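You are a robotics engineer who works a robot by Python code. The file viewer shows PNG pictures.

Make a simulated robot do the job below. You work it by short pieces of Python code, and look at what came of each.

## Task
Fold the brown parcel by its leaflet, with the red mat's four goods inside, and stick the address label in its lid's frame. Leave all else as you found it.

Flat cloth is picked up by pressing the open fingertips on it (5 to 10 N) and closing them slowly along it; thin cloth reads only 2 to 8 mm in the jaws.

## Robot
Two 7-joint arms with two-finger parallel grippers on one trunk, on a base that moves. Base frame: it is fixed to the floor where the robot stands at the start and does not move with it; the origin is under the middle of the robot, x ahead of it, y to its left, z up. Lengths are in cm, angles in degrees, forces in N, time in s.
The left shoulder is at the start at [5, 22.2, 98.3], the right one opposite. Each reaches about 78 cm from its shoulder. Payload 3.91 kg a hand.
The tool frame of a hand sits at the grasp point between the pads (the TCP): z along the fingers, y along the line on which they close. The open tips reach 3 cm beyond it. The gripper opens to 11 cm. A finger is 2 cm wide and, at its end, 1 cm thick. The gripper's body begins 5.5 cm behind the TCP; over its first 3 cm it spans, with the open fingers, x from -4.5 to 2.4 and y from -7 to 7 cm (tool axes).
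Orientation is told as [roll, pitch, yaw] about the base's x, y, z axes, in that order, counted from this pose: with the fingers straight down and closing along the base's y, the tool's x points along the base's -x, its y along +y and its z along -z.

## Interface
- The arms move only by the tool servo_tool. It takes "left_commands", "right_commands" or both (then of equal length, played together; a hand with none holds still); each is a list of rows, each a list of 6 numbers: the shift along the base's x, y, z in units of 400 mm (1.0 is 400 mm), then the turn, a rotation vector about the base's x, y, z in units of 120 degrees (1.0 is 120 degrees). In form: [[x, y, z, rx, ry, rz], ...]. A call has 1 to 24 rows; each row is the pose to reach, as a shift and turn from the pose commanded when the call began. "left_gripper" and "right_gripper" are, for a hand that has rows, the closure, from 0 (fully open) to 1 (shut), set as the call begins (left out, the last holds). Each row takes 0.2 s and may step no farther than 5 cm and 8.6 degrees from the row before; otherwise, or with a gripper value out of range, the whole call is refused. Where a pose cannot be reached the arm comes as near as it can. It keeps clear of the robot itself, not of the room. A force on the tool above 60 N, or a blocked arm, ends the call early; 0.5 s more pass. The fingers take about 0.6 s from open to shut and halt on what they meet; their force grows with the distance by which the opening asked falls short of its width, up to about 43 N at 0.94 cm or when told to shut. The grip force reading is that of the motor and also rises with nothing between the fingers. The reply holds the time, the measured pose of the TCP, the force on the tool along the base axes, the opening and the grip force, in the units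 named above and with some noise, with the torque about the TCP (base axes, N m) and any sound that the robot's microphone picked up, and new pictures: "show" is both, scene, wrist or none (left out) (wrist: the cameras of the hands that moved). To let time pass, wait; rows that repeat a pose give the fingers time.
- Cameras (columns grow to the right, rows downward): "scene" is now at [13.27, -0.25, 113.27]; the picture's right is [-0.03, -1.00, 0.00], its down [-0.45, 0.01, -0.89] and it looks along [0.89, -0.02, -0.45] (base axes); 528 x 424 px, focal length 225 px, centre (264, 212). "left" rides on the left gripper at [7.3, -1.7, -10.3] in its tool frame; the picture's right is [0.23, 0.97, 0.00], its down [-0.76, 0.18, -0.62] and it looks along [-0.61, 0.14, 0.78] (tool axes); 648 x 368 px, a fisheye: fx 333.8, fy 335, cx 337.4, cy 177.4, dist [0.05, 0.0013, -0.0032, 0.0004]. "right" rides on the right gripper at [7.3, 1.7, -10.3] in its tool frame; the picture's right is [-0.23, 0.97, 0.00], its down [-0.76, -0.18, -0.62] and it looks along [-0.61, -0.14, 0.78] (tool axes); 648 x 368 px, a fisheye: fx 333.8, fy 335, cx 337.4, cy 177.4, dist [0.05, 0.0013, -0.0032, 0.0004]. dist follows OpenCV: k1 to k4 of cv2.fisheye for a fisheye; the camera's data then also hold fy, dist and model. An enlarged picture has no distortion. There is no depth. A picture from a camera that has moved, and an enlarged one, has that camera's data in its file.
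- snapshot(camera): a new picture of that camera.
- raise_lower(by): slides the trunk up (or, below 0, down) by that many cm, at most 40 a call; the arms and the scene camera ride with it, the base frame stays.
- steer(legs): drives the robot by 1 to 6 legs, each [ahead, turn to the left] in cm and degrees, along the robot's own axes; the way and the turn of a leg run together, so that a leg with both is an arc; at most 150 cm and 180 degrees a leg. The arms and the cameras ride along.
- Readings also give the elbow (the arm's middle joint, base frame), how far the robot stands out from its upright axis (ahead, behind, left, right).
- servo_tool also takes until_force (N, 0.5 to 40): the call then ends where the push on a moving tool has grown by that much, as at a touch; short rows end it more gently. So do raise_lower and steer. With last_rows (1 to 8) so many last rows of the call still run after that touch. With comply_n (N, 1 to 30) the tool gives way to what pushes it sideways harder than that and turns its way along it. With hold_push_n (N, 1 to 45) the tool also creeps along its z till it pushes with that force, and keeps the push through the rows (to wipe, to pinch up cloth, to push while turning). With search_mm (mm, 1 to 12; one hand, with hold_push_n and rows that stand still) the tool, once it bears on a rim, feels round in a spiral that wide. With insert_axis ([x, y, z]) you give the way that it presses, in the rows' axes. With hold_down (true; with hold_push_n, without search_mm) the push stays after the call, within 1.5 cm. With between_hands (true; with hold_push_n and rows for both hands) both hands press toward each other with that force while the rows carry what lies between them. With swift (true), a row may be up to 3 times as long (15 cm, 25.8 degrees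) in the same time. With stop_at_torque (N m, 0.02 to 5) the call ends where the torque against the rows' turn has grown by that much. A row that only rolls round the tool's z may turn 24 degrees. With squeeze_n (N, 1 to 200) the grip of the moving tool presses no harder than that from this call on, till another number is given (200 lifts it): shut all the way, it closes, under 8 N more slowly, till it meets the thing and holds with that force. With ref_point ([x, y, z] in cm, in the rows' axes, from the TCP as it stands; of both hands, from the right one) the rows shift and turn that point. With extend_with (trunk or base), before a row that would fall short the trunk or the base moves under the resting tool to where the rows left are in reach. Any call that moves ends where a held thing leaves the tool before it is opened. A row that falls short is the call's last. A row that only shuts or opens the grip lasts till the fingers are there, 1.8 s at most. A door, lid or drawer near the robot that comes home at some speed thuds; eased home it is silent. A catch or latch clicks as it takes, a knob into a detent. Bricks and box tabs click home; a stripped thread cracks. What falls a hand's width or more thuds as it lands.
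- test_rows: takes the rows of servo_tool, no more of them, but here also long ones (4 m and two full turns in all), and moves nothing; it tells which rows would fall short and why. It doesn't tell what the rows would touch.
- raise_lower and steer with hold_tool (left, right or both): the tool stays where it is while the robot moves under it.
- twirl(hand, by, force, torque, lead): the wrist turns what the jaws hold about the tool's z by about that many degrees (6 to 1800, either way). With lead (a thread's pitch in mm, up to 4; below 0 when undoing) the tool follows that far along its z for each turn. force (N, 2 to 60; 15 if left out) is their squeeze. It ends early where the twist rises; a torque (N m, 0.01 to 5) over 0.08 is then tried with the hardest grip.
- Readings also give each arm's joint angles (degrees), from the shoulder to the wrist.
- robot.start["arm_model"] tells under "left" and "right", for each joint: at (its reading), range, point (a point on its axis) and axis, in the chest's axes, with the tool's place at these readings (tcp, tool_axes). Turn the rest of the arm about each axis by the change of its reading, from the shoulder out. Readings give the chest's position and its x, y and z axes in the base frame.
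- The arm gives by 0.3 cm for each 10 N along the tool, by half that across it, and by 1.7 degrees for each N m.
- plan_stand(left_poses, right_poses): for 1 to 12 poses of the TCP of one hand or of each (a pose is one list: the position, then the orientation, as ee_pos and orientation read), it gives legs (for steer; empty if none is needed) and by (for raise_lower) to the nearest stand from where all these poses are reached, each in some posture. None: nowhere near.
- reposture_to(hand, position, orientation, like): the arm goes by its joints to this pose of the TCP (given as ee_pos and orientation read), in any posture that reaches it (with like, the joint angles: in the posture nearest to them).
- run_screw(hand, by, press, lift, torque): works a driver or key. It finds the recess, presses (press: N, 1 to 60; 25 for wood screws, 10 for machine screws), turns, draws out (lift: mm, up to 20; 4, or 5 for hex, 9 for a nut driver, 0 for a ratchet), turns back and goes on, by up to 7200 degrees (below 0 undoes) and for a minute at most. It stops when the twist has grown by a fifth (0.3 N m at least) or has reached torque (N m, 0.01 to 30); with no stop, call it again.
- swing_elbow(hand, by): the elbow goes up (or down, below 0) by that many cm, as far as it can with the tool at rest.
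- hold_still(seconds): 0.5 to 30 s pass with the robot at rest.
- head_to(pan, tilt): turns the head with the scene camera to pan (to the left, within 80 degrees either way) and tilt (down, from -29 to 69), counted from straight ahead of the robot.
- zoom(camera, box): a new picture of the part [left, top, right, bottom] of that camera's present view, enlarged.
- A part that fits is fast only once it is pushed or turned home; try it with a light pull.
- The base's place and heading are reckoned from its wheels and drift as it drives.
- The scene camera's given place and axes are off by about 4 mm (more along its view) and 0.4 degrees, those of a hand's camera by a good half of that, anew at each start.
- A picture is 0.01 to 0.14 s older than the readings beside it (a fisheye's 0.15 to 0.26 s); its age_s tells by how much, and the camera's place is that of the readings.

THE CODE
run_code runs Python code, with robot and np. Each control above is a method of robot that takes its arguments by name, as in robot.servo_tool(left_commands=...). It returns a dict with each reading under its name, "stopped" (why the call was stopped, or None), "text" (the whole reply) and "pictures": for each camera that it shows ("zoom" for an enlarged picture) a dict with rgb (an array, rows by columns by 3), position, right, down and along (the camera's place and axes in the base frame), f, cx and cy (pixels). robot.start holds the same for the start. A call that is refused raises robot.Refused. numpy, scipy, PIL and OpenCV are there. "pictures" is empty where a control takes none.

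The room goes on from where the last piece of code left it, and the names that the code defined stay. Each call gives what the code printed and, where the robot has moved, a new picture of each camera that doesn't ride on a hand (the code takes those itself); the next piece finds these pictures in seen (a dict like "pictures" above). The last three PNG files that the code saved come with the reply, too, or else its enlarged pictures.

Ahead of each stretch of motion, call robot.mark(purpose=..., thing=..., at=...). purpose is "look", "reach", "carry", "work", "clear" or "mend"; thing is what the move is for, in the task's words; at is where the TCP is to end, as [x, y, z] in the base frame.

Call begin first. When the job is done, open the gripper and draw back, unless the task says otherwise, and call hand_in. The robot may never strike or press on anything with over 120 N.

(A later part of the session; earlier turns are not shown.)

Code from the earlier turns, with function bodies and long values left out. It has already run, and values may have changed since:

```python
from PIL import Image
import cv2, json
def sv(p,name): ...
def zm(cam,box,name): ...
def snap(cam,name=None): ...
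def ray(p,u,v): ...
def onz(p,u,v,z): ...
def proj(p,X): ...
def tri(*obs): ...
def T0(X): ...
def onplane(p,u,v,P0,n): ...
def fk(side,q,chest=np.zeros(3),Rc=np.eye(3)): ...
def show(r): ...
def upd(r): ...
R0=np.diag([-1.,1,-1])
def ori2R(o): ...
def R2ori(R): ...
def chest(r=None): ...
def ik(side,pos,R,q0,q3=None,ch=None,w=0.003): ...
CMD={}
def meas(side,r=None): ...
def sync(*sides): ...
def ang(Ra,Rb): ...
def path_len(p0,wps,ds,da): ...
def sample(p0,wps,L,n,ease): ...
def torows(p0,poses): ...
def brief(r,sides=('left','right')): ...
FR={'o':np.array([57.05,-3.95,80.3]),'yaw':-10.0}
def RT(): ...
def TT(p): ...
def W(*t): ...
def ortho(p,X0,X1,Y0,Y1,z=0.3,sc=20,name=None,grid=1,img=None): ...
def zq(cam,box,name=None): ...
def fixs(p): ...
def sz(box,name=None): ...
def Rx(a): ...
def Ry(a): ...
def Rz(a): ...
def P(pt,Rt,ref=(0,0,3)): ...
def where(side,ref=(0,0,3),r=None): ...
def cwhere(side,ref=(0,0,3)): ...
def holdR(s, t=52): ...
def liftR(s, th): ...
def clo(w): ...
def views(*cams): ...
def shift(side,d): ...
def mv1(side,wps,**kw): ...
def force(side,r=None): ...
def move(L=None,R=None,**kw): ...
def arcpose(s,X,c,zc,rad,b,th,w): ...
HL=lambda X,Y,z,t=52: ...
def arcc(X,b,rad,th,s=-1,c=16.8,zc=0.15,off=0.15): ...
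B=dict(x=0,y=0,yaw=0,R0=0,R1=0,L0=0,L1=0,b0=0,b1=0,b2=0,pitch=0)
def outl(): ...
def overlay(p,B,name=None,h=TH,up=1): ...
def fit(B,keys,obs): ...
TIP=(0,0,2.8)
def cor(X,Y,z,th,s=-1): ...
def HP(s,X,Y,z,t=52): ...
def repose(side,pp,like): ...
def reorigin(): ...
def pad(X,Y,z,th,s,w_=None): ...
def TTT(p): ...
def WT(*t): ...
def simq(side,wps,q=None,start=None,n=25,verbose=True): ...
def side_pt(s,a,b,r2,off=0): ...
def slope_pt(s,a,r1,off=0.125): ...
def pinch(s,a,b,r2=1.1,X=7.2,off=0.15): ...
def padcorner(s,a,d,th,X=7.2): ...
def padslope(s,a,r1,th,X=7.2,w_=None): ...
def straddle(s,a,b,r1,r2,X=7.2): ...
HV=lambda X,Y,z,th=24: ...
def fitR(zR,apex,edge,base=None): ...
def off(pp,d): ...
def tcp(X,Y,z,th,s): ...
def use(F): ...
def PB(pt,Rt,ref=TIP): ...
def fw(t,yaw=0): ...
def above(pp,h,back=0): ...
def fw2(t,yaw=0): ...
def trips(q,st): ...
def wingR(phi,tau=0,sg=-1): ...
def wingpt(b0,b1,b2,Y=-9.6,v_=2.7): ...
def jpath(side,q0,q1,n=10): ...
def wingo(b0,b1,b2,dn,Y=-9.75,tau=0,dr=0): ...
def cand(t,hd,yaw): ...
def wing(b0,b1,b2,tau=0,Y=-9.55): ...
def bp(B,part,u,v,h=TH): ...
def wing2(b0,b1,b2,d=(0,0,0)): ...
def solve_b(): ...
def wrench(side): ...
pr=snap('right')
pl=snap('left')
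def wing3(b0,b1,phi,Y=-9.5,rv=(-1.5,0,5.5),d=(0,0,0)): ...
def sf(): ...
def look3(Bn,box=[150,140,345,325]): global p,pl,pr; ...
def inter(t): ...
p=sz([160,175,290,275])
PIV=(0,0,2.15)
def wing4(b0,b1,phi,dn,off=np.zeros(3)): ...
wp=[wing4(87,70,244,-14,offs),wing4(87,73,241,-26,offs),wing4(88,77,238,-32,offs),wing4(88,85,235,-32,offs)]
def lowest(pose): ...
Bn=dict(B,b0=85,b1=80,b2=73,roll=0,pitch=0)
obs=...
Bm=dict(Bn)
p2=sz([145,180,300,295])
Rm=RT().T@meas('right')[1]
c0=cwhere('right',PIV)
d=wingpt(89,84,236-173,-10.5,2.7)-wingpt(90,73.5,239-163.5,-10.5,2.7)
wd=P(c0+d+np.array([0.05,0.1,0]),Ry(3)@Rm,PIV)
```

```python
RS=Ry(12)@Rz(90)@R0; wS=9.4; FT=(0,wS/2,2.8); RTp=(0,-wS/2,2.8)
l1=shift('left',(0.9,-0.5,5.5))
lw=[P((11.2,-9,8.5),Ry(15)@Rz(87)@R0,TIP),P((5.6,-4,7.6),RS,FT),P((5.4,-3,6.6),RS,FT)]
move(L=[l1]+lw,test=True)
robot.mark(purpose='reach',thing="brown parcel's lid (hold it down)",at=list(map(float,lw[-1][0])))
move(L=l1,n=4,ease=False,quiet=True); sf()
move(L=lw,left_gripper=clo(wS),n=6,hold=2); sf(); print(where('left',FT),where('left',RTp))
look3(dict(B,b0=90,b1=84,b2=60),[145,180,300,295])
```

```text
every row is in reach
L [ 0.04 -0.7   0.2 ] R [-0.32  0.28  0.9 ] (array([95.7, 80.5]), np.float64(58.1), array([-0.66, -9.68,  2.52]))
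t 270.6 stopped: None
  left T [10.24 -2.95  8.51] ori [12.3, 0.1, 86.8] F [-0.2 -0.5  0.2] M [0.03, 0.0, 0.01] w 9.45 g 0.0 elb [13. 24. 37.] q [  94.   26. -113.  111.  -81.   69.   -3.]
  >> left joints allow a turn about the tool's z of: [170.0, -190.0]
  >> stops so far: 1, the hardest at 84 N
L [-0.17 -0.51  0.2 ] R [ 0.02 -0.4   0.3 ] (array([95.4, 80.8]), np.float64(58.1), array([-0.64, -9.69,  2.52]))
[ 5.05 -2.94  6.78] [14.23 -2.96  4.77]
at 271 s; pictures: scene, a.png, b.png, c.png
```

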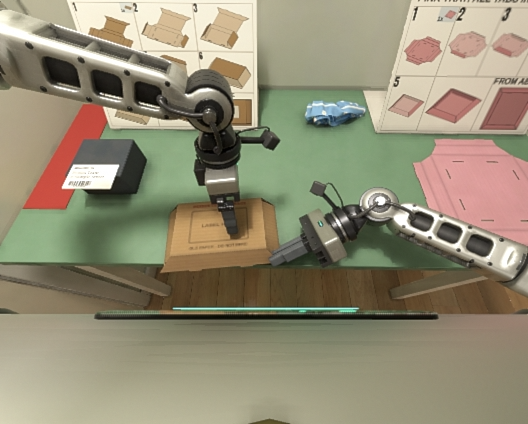

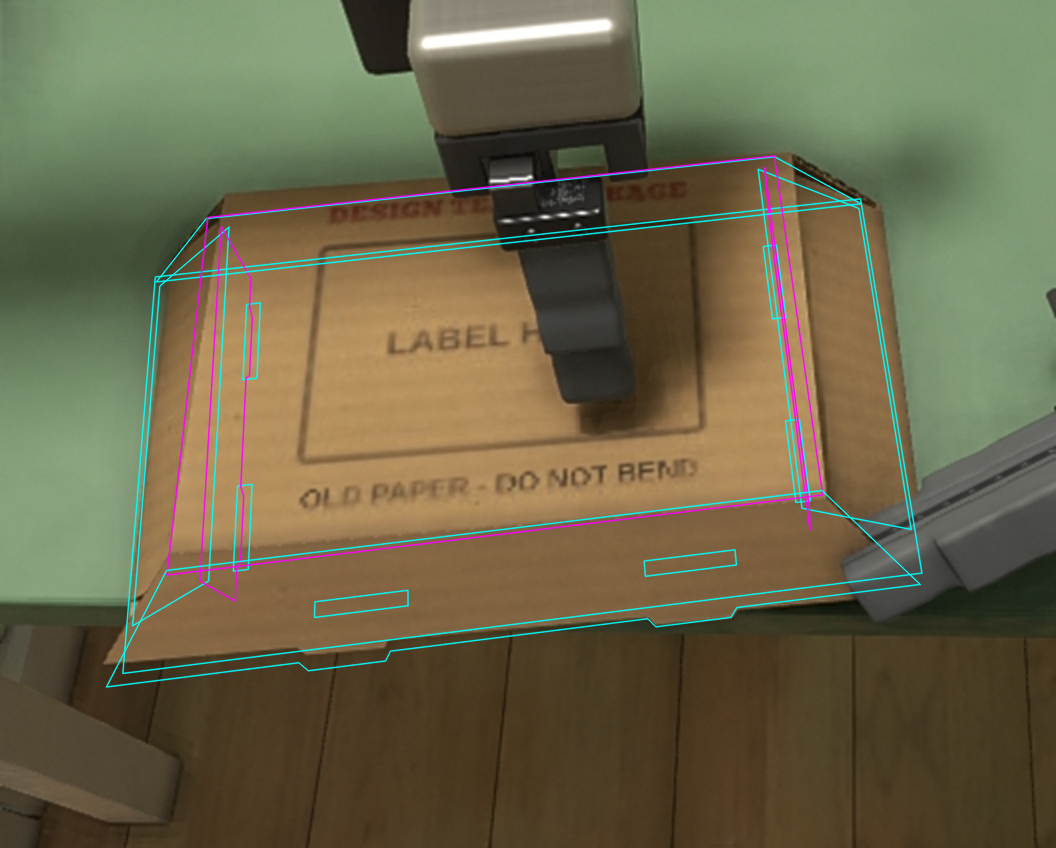

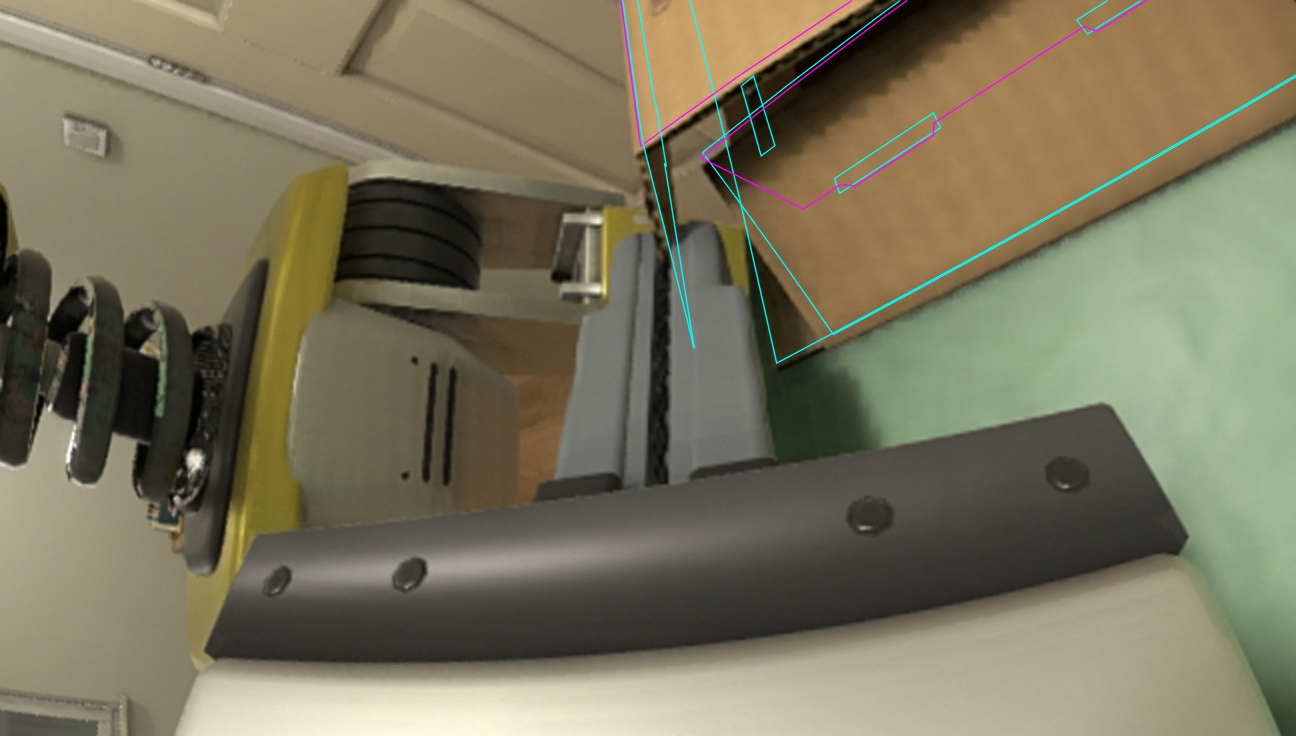

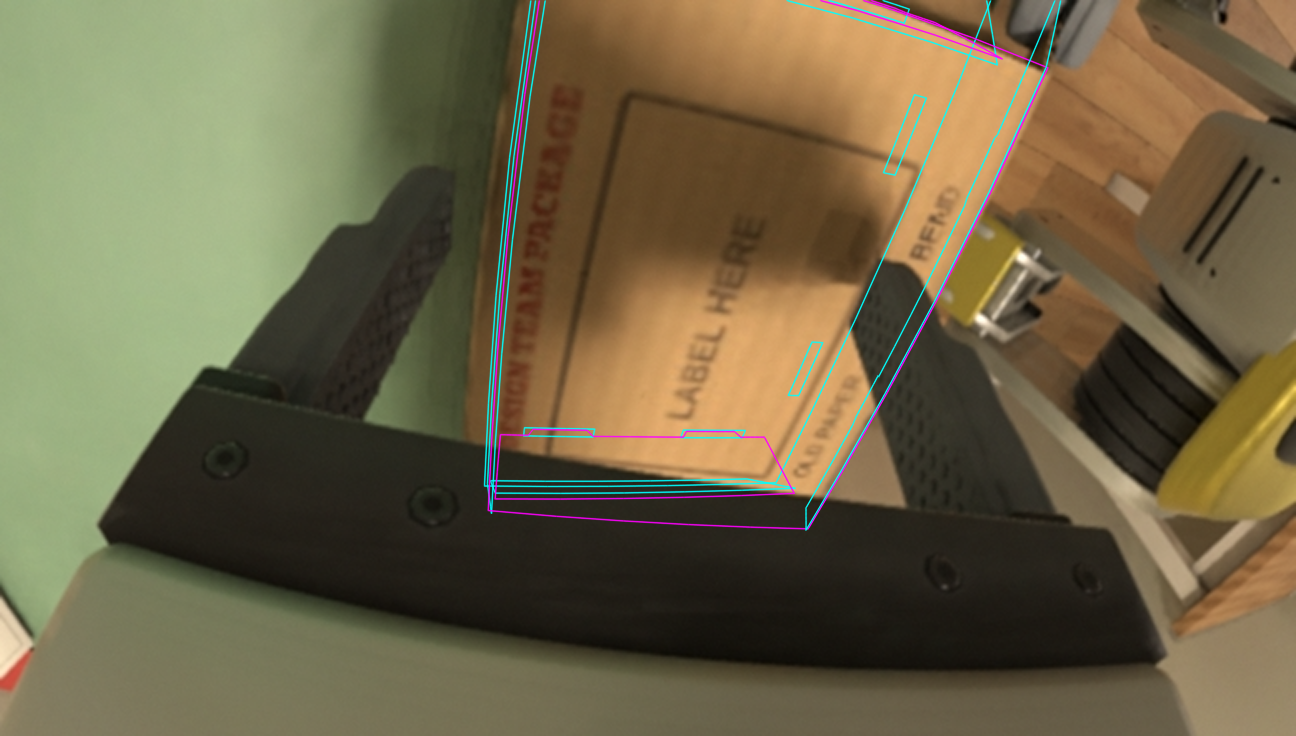

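```python
Bn=dict(B,b0=88,b1=86,b2=60)
obs=[(p,('base',-12,13.3,0.1),np.array([881,209])/2),(p,('base',12,13.3,0.1),np.array([170,258])/2),
     (p,('b0',9.07,3.72,0),np.array([225,194])/2),(p,('b0',-9.07,3.72,0),np.array([792,153])/2),
     (p,('b1',9.07,12.1,0),np.array([168,556])/2),(p,('b1',-9.07,12.1,0),np.array([826,503])/2),
     (p,('b2',11.7,3.72,0.1),np.array([104,663])/2),(p,('b2',5,4.05,0.1),np.array([345,651])/2),(p,('b2',-5,4.05,0.1),np.array([695,621])/2)]
fit(Bn,['x','y','yaw','b0','b1','b2'],obs)
overlay(p,Bn,'a.png',up=2); overlay(pl,Bn,'c.png',up=2); overlay(pr,Bn,'b.png',up=2)
B.update(x=Bn['x'],y=Bn['y'],yaw=Bn['yaw']); reorigin(); FRB=dict(FR)
for px in ((515,20),(495,130),(478,250),(466,400)): print('back edge',TT(onz(pl,px[0]/2,px[1]/2,80.28+3.9)).round(2))
for px in ((1046,72),(990,195),(815,490)): print('front edge',TT(onz(pl,px[0]/2,px[1]/2,80.28+5.1)).round(2))
for px in ((630,94),(918,166),(766,476)): print('frame',TT(onz(pl,px[0]/2,px[1]/2,80.28+(4.2 if px[0]==630 else 4.95))).round(2))
print(where('left',FT),where('left',RTp),cwhere('left',FT),where('right',PIV))
```

```text
{'x': 0.15, 'y': 0.02, 'yaw': -2.47, 'b0': 90.39, 'b1': 83.85, 'b2': 63.44} res 0.18
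back edge [13.85 -6.51  3.9 ]
back edge [13.88 -4.02  3.9 ]
back edge [13.88 -0.89  3.9 ]
back edge [13.79  4.16  3.9 ]
front edge [ 1.58 -8.91  5.1 ]
front edge [ 1.4  -5.35  5.1 ]
front edge [1.61 6.58 5.1 ]
frame [11.16 -5.43  4.2 ]
frame [ 3.94 -5.52  4.95]
frame [3.78 5.97 4.95]
[ 5.02 -2.74  6.78] [14.2  -2.37  4.77] [ 5.38 -2.79  6.6 ] [ -0.2  -10.32   2.76]
at 271 s; pictures: a.png, c.png, b.png
```

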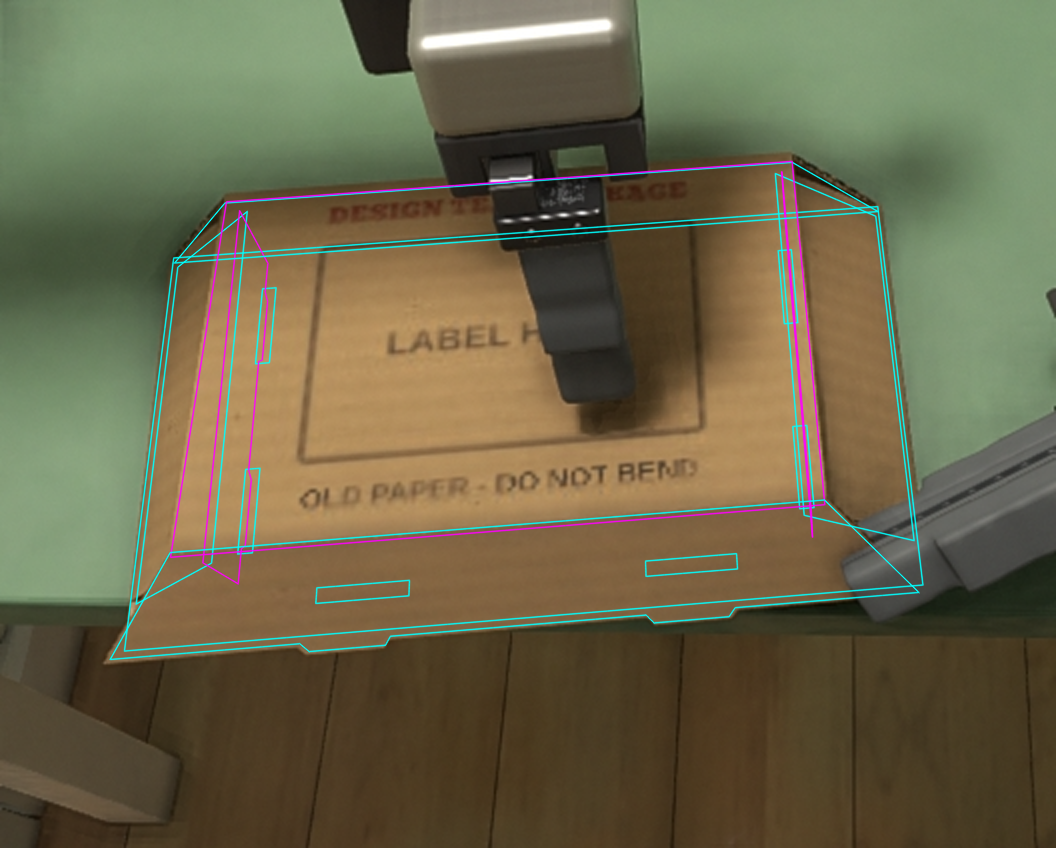

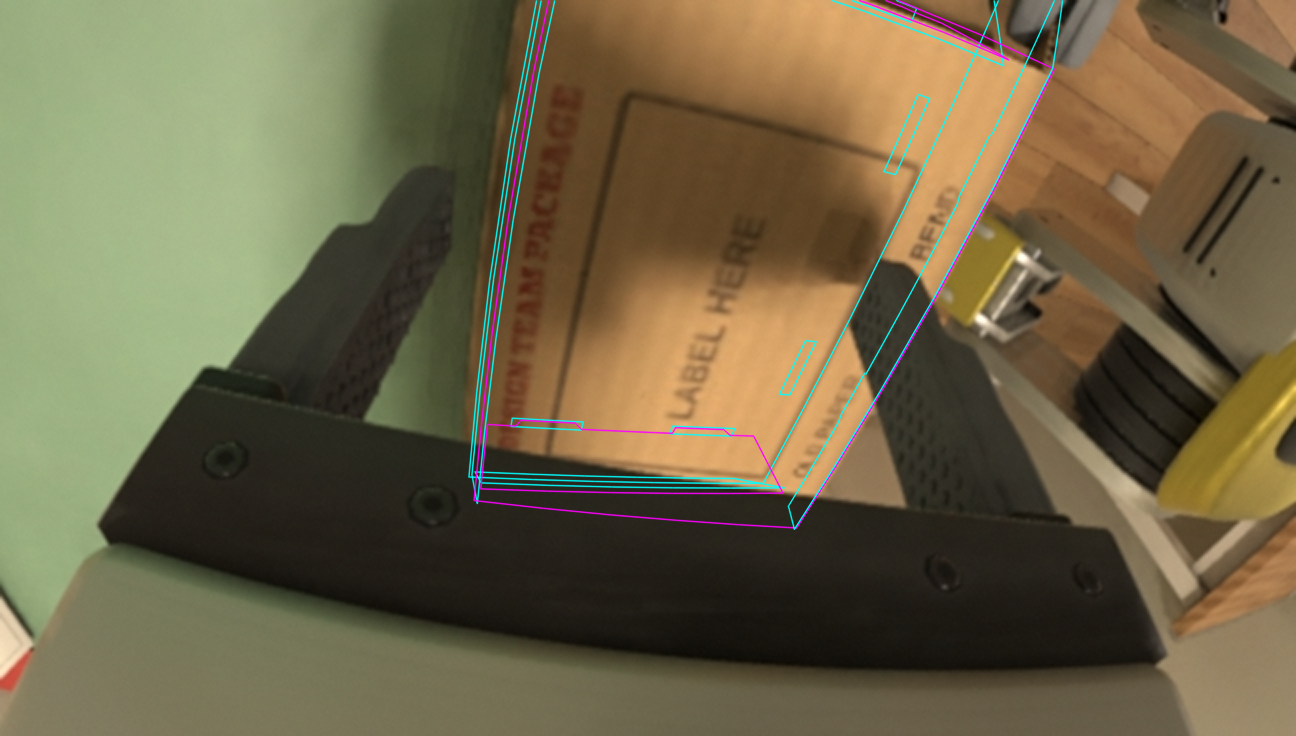

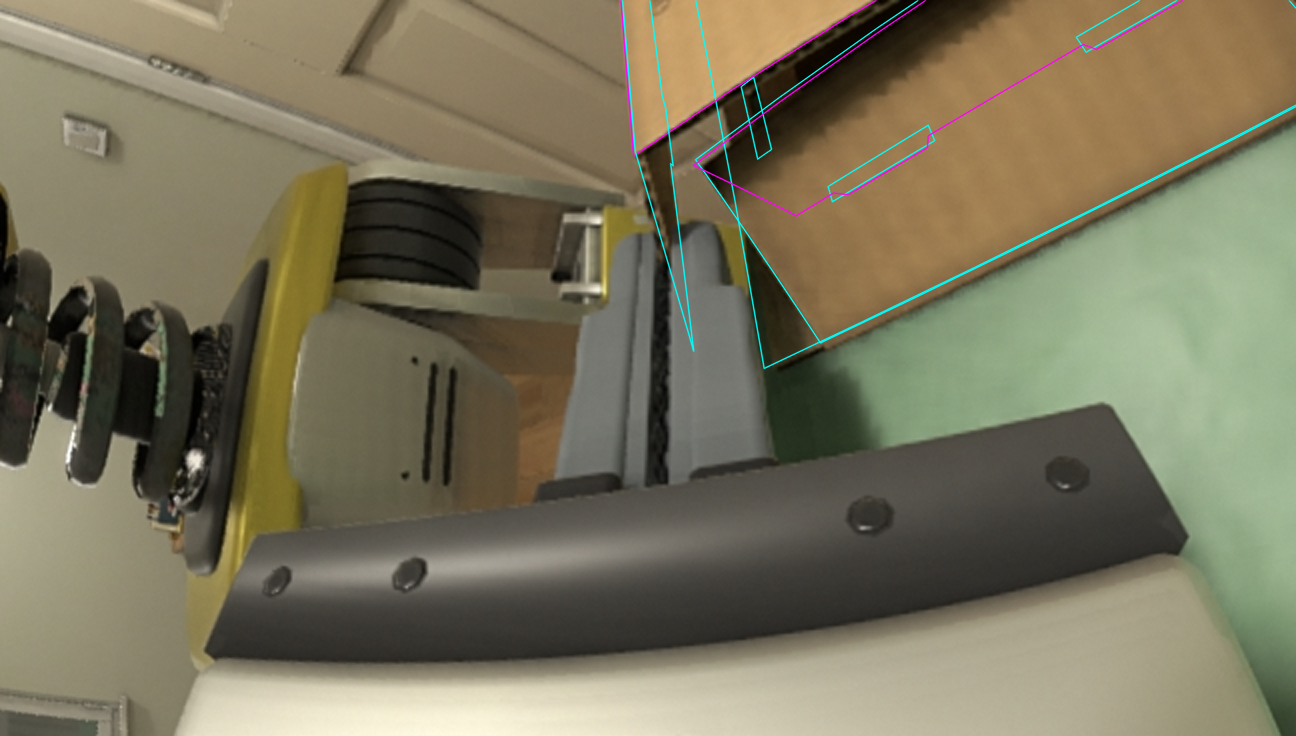

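```python
lw=[P((5.45,-2.6,5.2),RS,FT),P((4.95,-2.6,4.6),RS,FT)]
robot.mark(purpose='work',thing="brown parcel's lid (hold it down)",at=list(map(float,lw[-1][0])))
move(L=lw,n=5,hold=3); sf(); print(where('left',FT),where('left',RTp))
look3(dict(B,b0=90,b1=84,b2=63),[145,180,300,295])
```

```text
t 272.3 stopped: None
  left T [10.07 -2.57  6.61] ori [11.9, 0.3, 84.5] F [2.2 0.3 3. ] M [0.01, 0.12, 0.0] w 9.43 g 0.0 elb [12. 24. 37.] q [  93.   25. -116.  110.  -83.   66.   -4.]
  >> left joints allow a turn about the tool's z of: [160.0, -190.0]
  >> stops so far: 1, the hardest at 84 N
L [2.18 0.31 3.  ] R [-1.92  0.12 -3.1 ] (array([90.9, 85.8]), np.float64(58.5), array([-0.32, -9.74,  2.42]))
[ 4.89 -2.58  4.84] [14.09 -2.59  2.9 ]
at 272 s; pictures: scene, a.png, b.png, c.png
```

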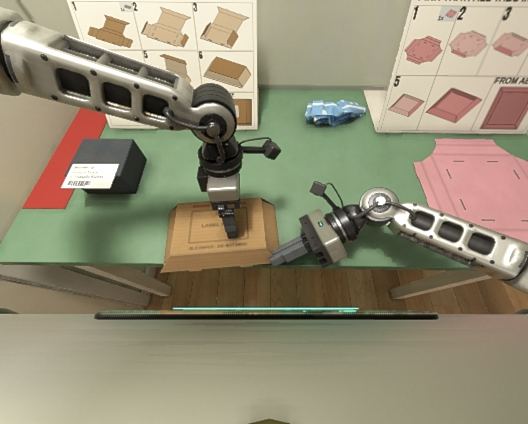

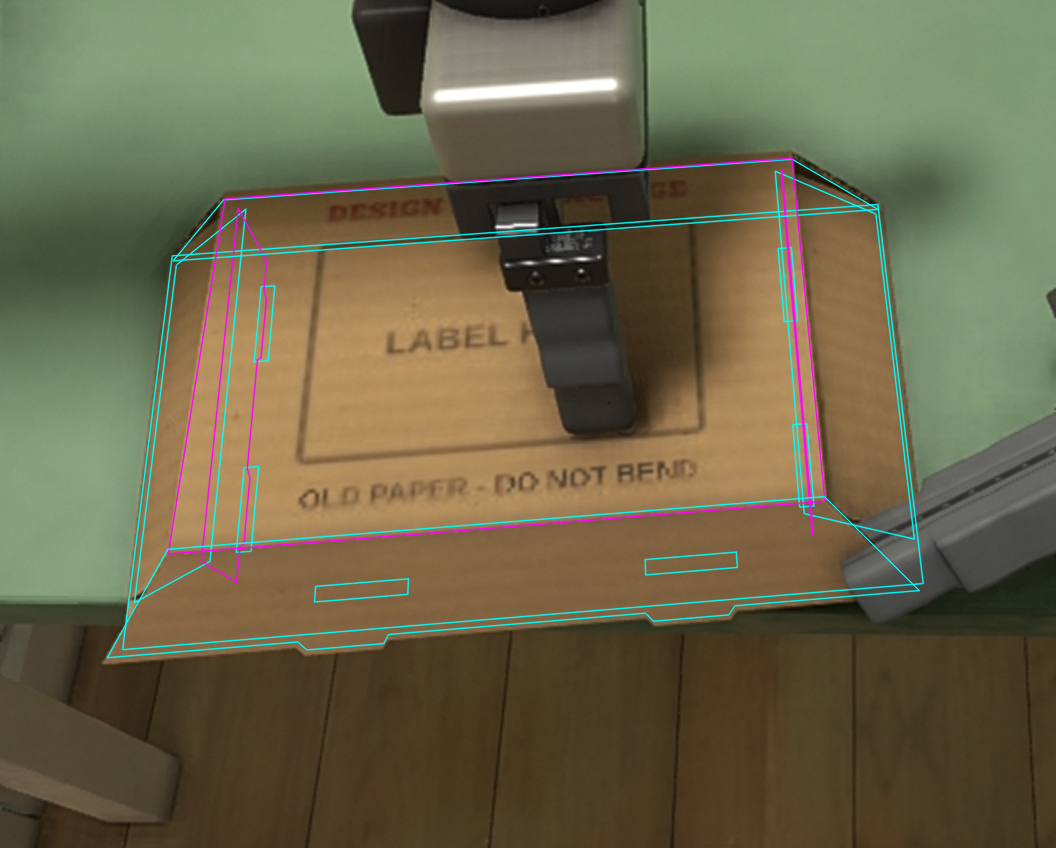

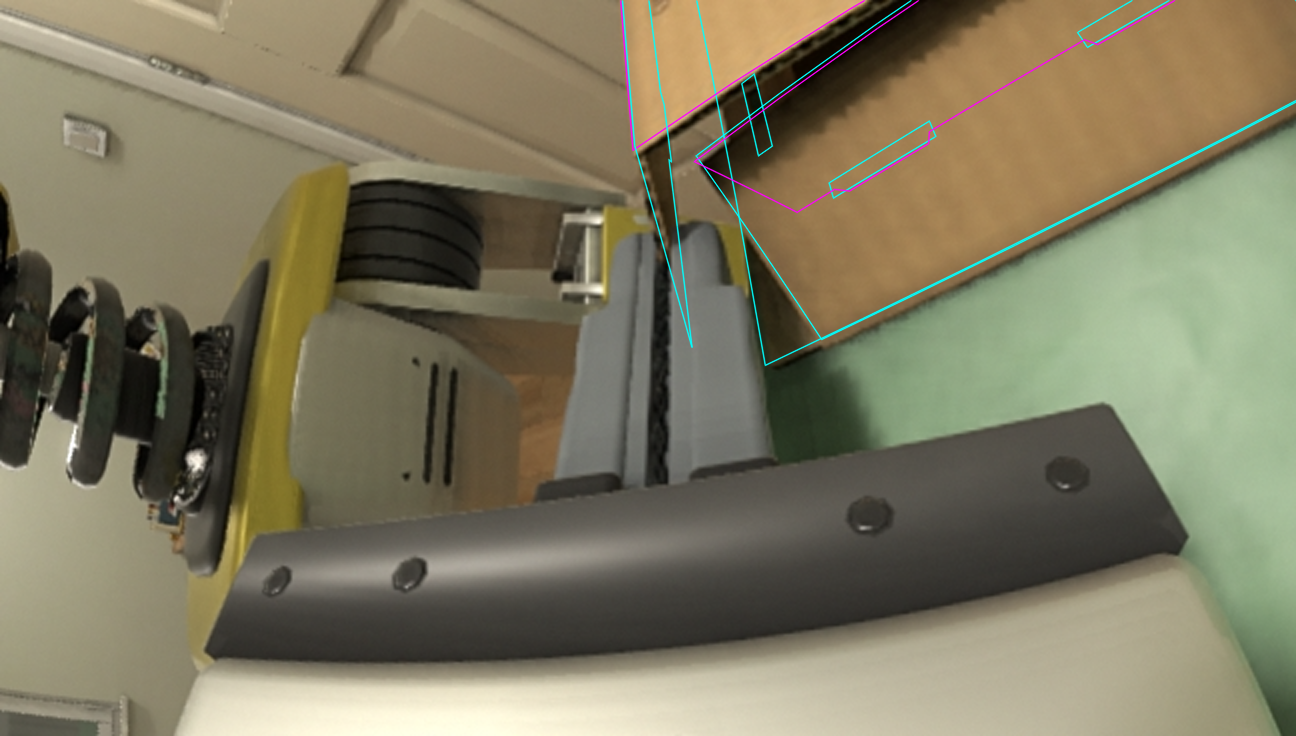

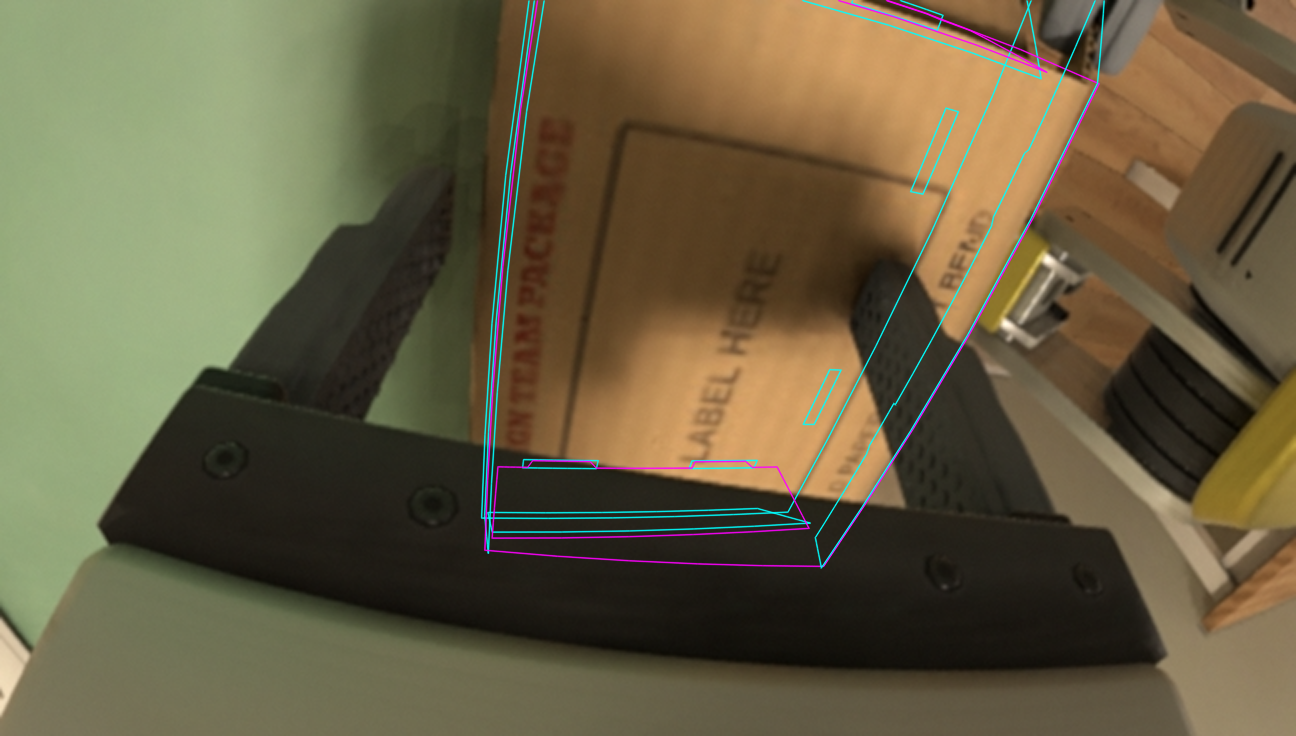

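```python
for px in ((452,178),(449,243)): print('rear tip',TT(onz(pl,px[0]/2,px[1]/2,80.28+3.0)).round(2))
for px in ((487,150),(478,260)): print('back edge',TT(onz(pl,px[0]/2,px[1]/2,80.28+3.9)).round(2))
wS=8.85; FT=(0,wS/2,2.8); RTp=(0,-wS/2,2.8)
RP=Ry(-25)@Rx(-40)@wingR(270); print(RP.round(2))
Rm=RT().T@CMD['right'][1]; c0=cwhere('right',TIP); nn=Rm[:,1]; zz=Rm[:,2]
r1=P(c0-0.3*nn+np.array([0.1,0,0]),Rm,TIP); r2=P(c0-0.3*nn-2.8*zz+np.array([0,0,0.2]),Rm,TIP)
rw=[r2,P((-3.2,-11.5,4.2),Ry(10)@Rx(-36)@wingR(270),TIP),P((-3.8,-6,2.6),Ry(-15)@Rx(-40)@wingR(270),TIP),P((-2.9,-1.7,1.5),RP,TIP)]
move(R=[r1]+rw+[P((0.3,-1.7,1.45),RP,TIP)],test=True); simq('right',[r1]+rw)
for w_ in rw: print(lowest(w_),TT(w_[0]+w_[1]@np.array([7.3,1.7,-10.3])).round(1))
```

```text
rear tip [14.53 -3.5   3.  ]
rear tip [14.52 -1.89  3.  ]
back edge [13.84 -4.59  3.9 ]
back edge [13.83 -2.05  3.9 ]
[[-0.32  0.91  0.27]
 [ 0.64 -0.    0.77]
 [ 0.69  0.42 -0.58]]
every row is in reach
right q [   2.   36.  -67.  134. -163.   45.  -33.] elbow(T) [-18. -49.  11.] outermost [-13. -57.  20.] min z 11.2 handle 94.6 err 0.0 0.0
[  5.7 -20.7   2.4] [  8.8 -20.3  13.4]
[ -0.8 -20.9   5. ] [  0.8 -17.8  17.3]
[ -6.4 -15.2   3.8] [ -5.8 -11.3  16.6]
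[ -5.7 -11.    2.3] [-7.3 -7.  14.9]
at 272 s; pictures: scene
```

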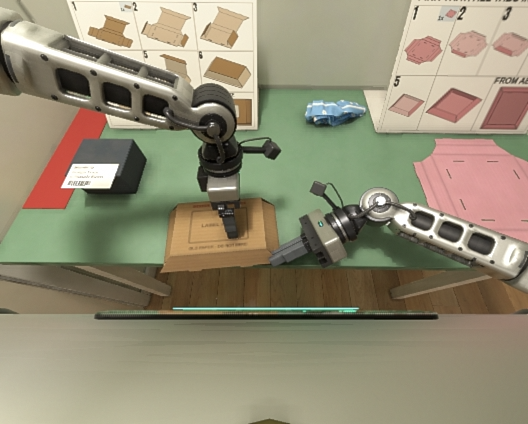

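```python
lp=P((4.85,-2.6,4.6),RS,FT)
robot.mark(purpose='work',thing="brown parcel's lid (hold it down)",at=list(map(float,lp[0])))
move(L=lp,left_gripper=clo(wS),n=3,quiet=True); sf(); print(where('left',FT),where('left',RTp))
robot.mark(purpose='clear',thing="brown parcel's front flap",at=list(map(float,r2[0])))
move(R=r1,right_gripper=clo(1.0),n=2,hold=1,quiet=True); sf()
move(R=r2,n=4,hold=1); sf()
look3(dict(B,b0=90,b1=84,b2=63),[145,180,300,295])
```

```text
L [4.58 1.45 5.3 ] R [-2.28 -1.33 -2.4 ] (array([90.8, 85.9]), np.float64(58.4), array([-0.32, -9.77,  2.41]))
[ 4.88 -2.52  4.84] [13.54 -2.54  3.  ]
L [0.94 0.69 1.2 ] R [1.07 0.4  0.4 ] (array([92.2, 84.2]), np.float64(58.0), array([-0.43, -9.8 ,  2.5 ]))
t 276.0 stopped: None
  right T [  0.94 -14.71   5.11] ori [-55.3, 45.6, -142.6] F [0.1 0.1 0.8] M [0.01, -0.01, -0.02] w 0.93 g 0.1 elb [-13. -52.  18.] q [ 22.  52. -58. 114. -67.  56. -46.]
  >> right joints allow a turn about the tool's z of: [280.0, -130.0]
  >> stops so far: 1, the hardest at 84 N
L [-0.8  -0.08  0.7 ] R [0.09 0.11 0.8 ] (array([85.4, 83.8]), np.float64(65.2), array([  0.2 , -12.25,   3.99]))
at 276 s; pictures: scene, a.png, b.png, c.png
```

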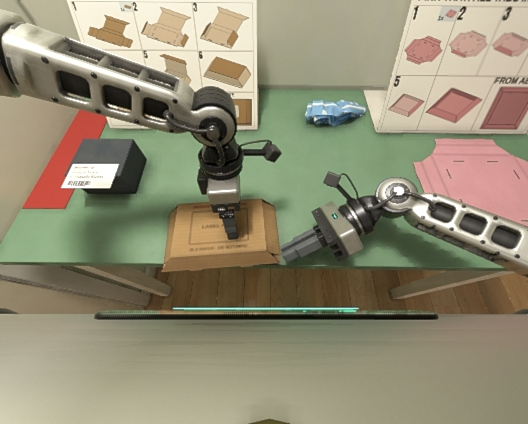

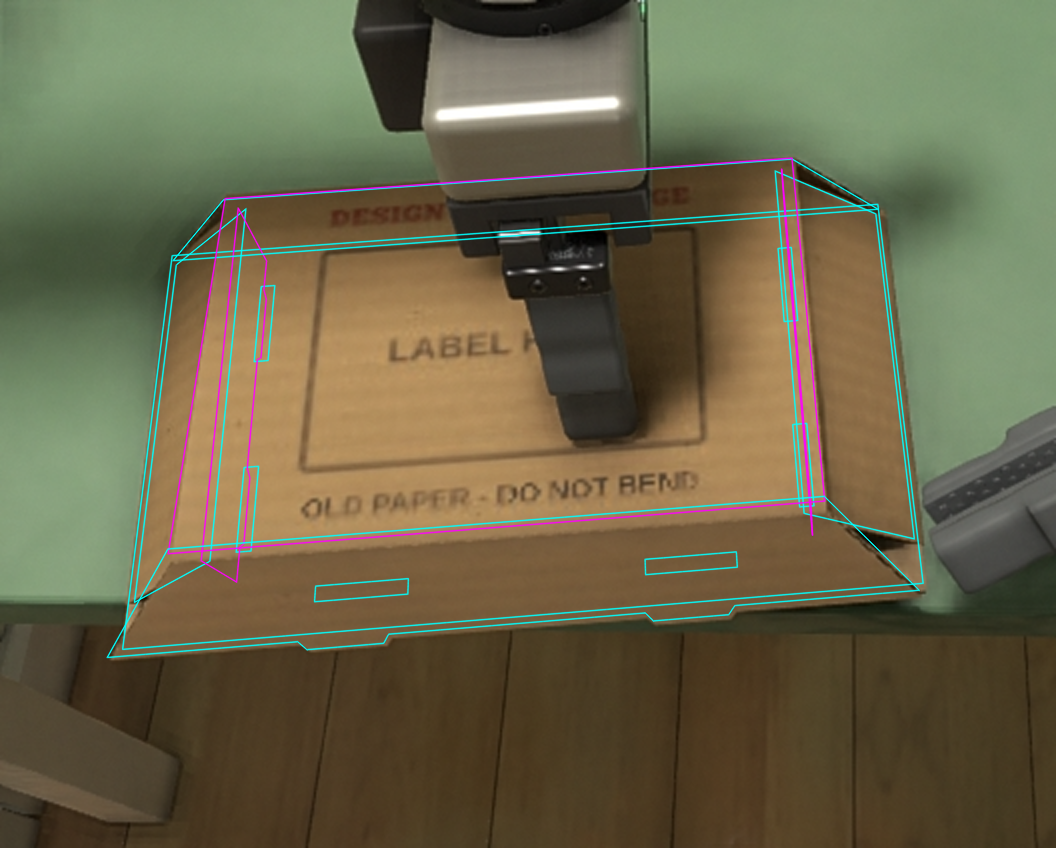

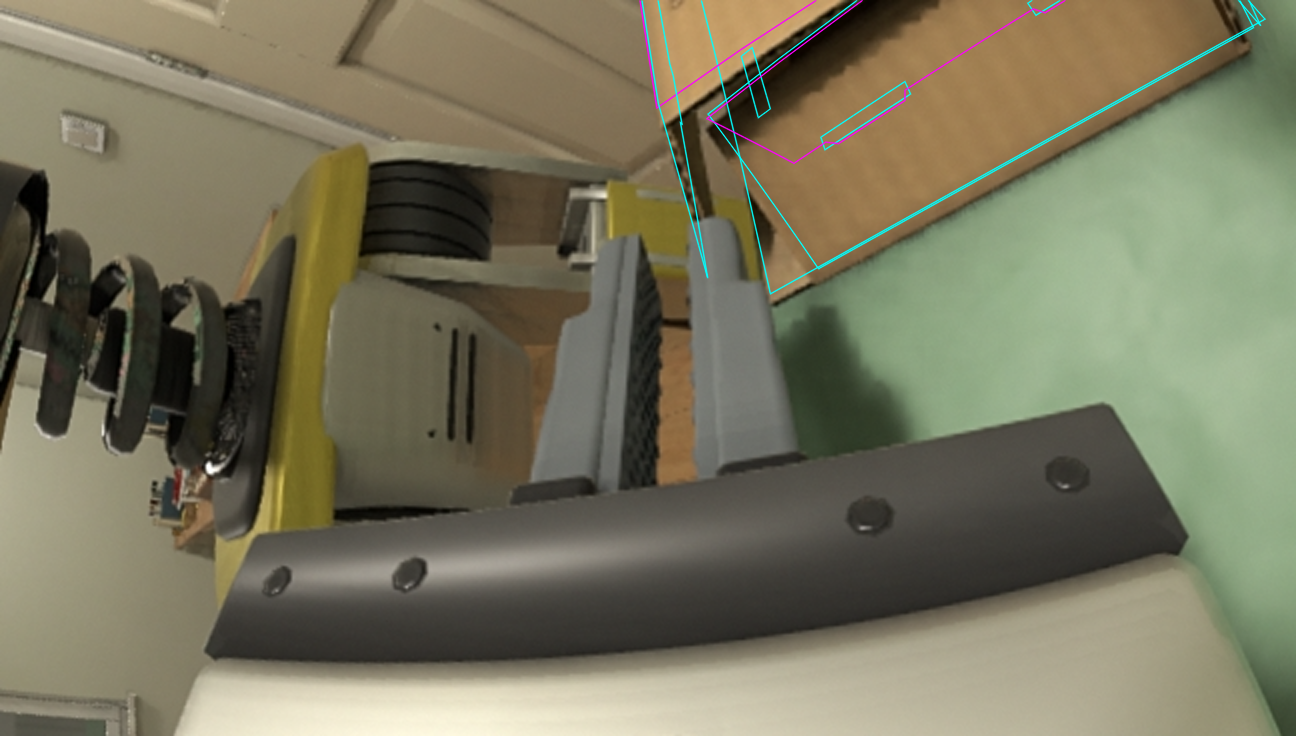

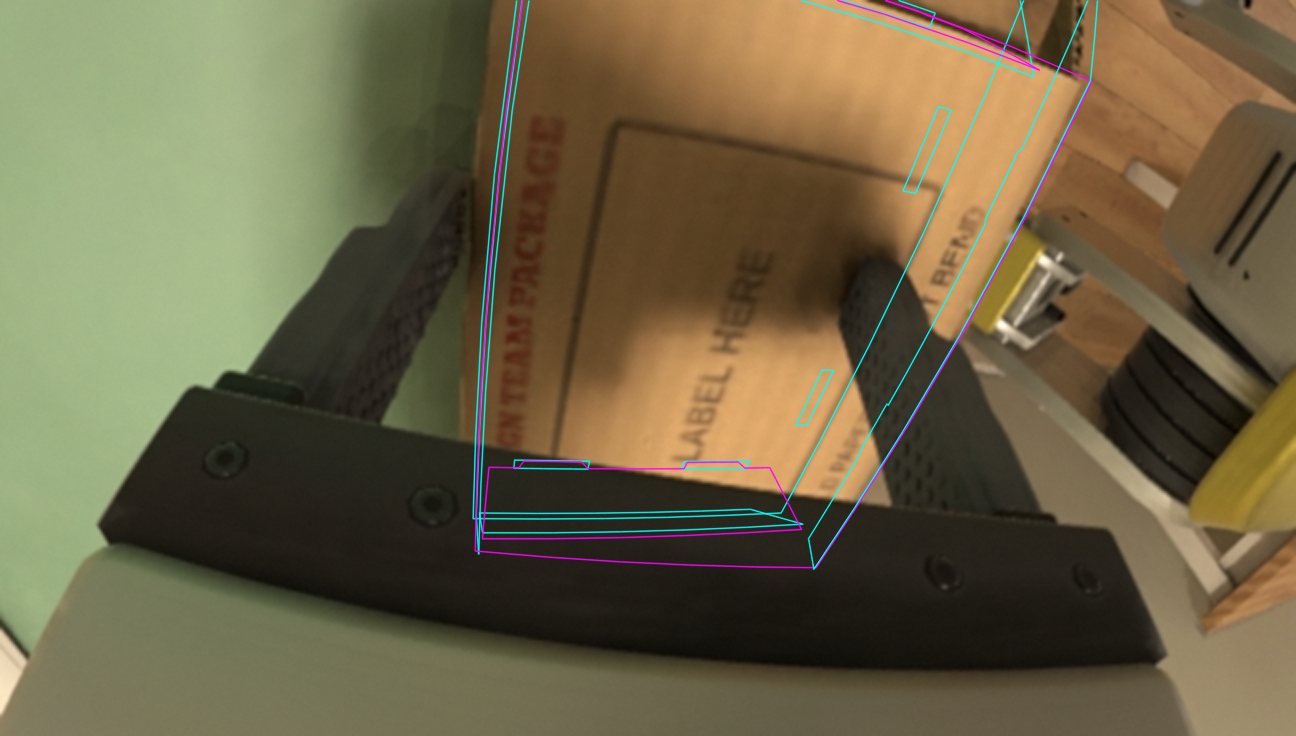

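```python
robot.mark(purpose='reach',thing="brown parcel's front flap",at=list(map(float,rw[-1][0])))
move(R=rw[1:],right_gripper=1,hold=2); print('L',force('left'),'R',force('right'),where('right',TIP))
look3(dict(B,b0=90,b1=86,b2=66),[145,180,300,295])
```

```text
t 278.7 stopped: None
  right T [-3.67 -3.73  3.13] ori [35.9, 43.8, -68.7] F [-0.6 -0.2 -0.8] M [0.03, 0.04, 0.01] w 0.0 g 30.4 elb [-19. -45.  11.] q [   3.   36.  -68.  134. -164.   46.  -32.]
  >> right joints allow a turn about the tool's z of: [0.0, -20.0]
  >> stops so far: 1, the hardest at 84 N
L [ 0.53 -0.25  0.5 ] R [-0.59 -0.16 -0.8 ] [-2.92 -1.59  1.49]
at 279 s; pictures: scene, a.png, b.png, c.png
```

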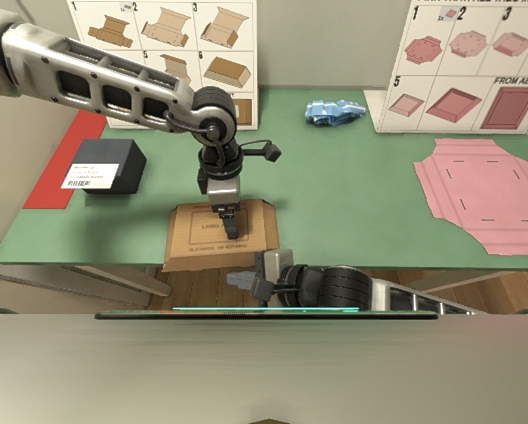

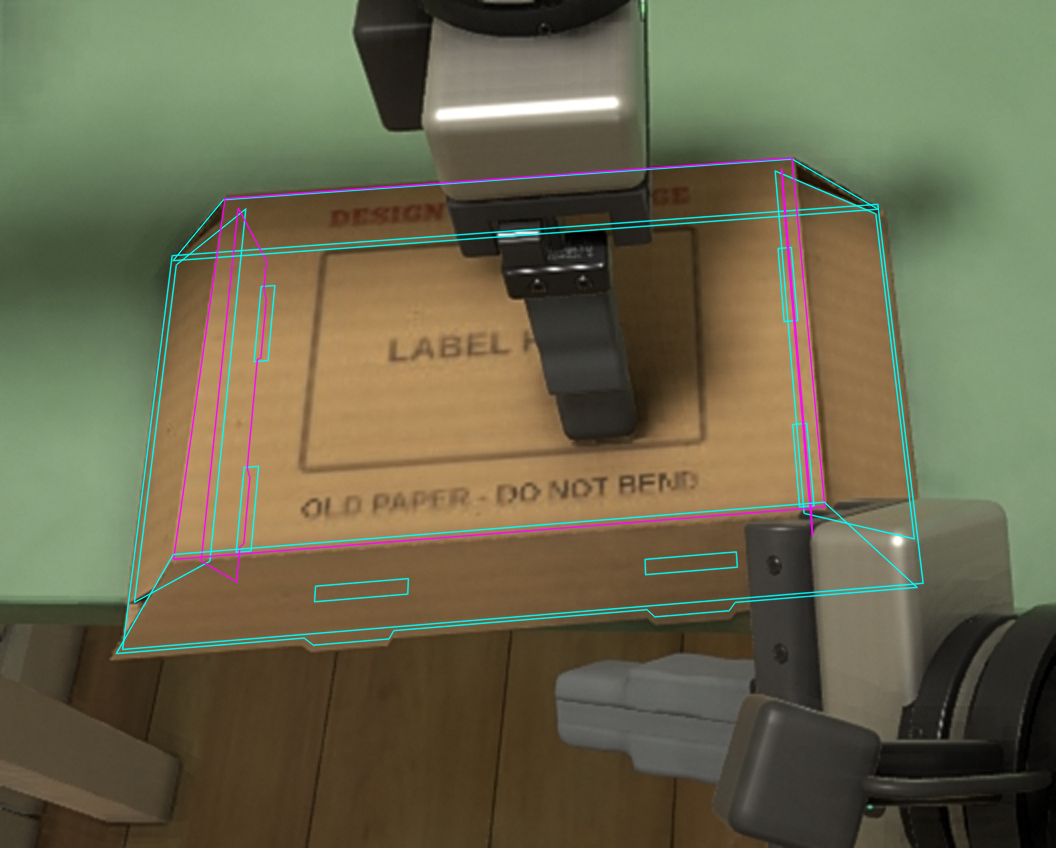

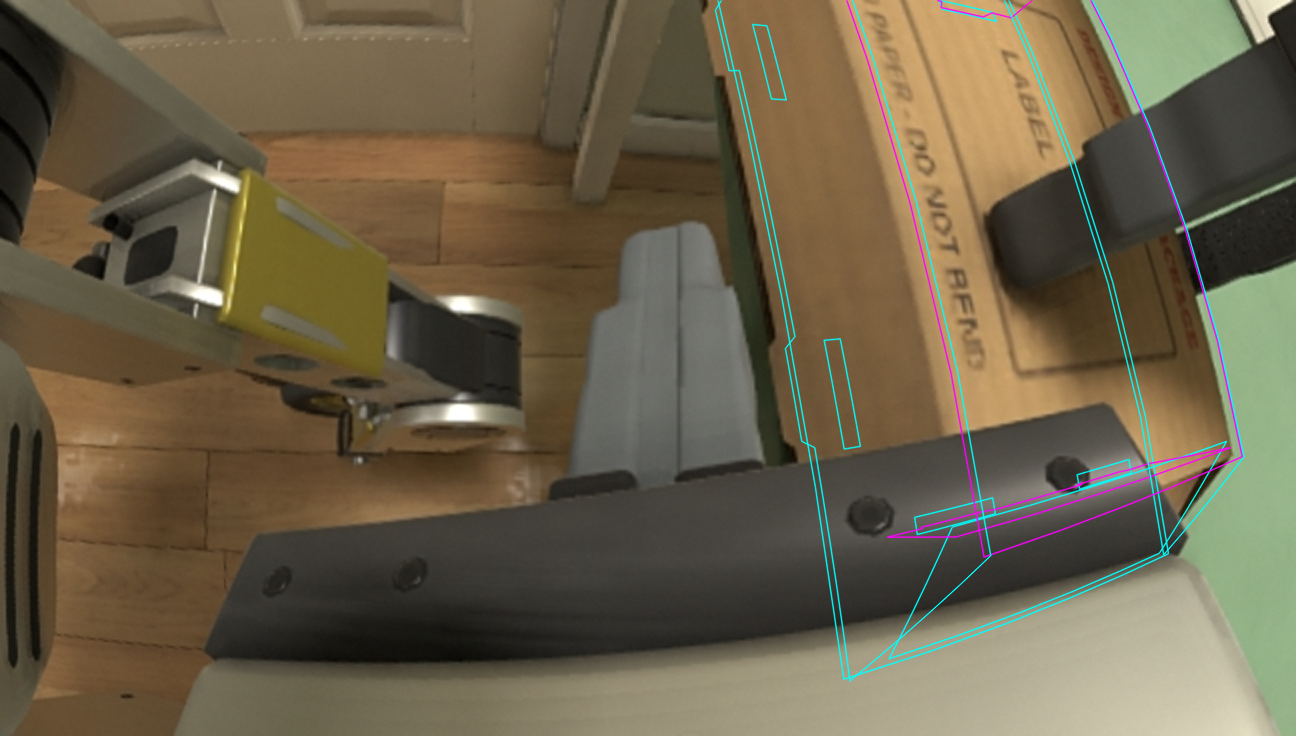

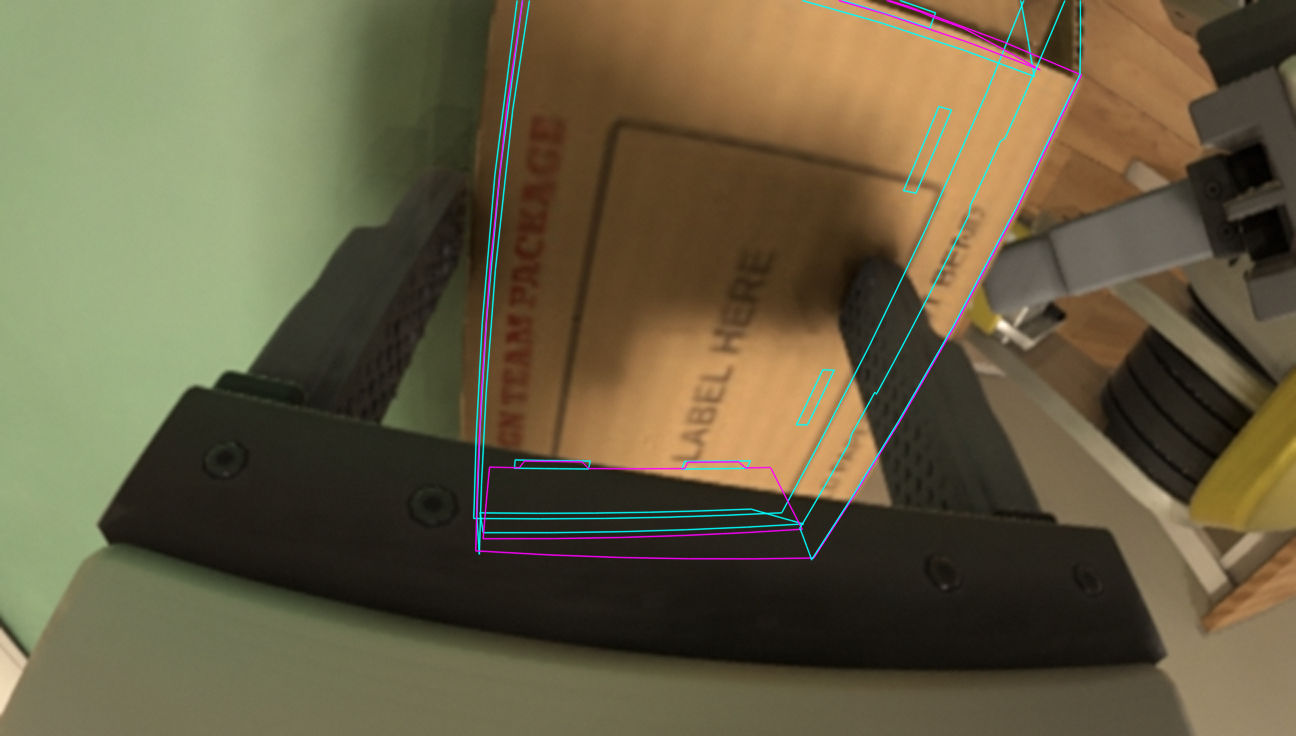

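```python
rp=P((-0.7,-1.7,1.5),RP,TIP)
robot.mark(purpose='work',thing="brown parcel's front flap",at=list(map(float,rp[0])))
move(R=rp,n=6,hold=3); print('L',force('left'),'R',force('right'),where('right',TIP))
p=sz([150,225,270,290],'d.png'); Image.fromarray(cv2.resize(np.ascontiguousarray(p['rgb']),None,fx=2,fy=2,interpolation=cv2.INTER_CUBIC)).save('a.png')
pr=snap('right'); overlay(pr,dict(B,b0=90,b1=86,b2=84),'b.png',up=2)
z=zq('right',[330,0,500,200],'c.png')
```

```text
t 280.6 stopped: None
  right T [-1.47 -3.76  3.11] ori [35.8, 43.9, -68.7] F [-1.2  1.5 -2.5] M [-0.01, 0.07, 0.04] w 0.0 g 30.3 elb [-17. -45.  11.] q [   7.   36.  -68.  131. -159.   45.  -33.]
  >> right joints allow a turn about the tool's z of: [50.0, -40.0]
  >> stops so far: 1, the hardest at 84 N
L [-0.06  0.6   3.5 ] R [-1.25  1.49 -2.5 ] [-0.72 -1.62  1.47]
at 281 s; pictures: scene, a.png, b.png, c.png
```

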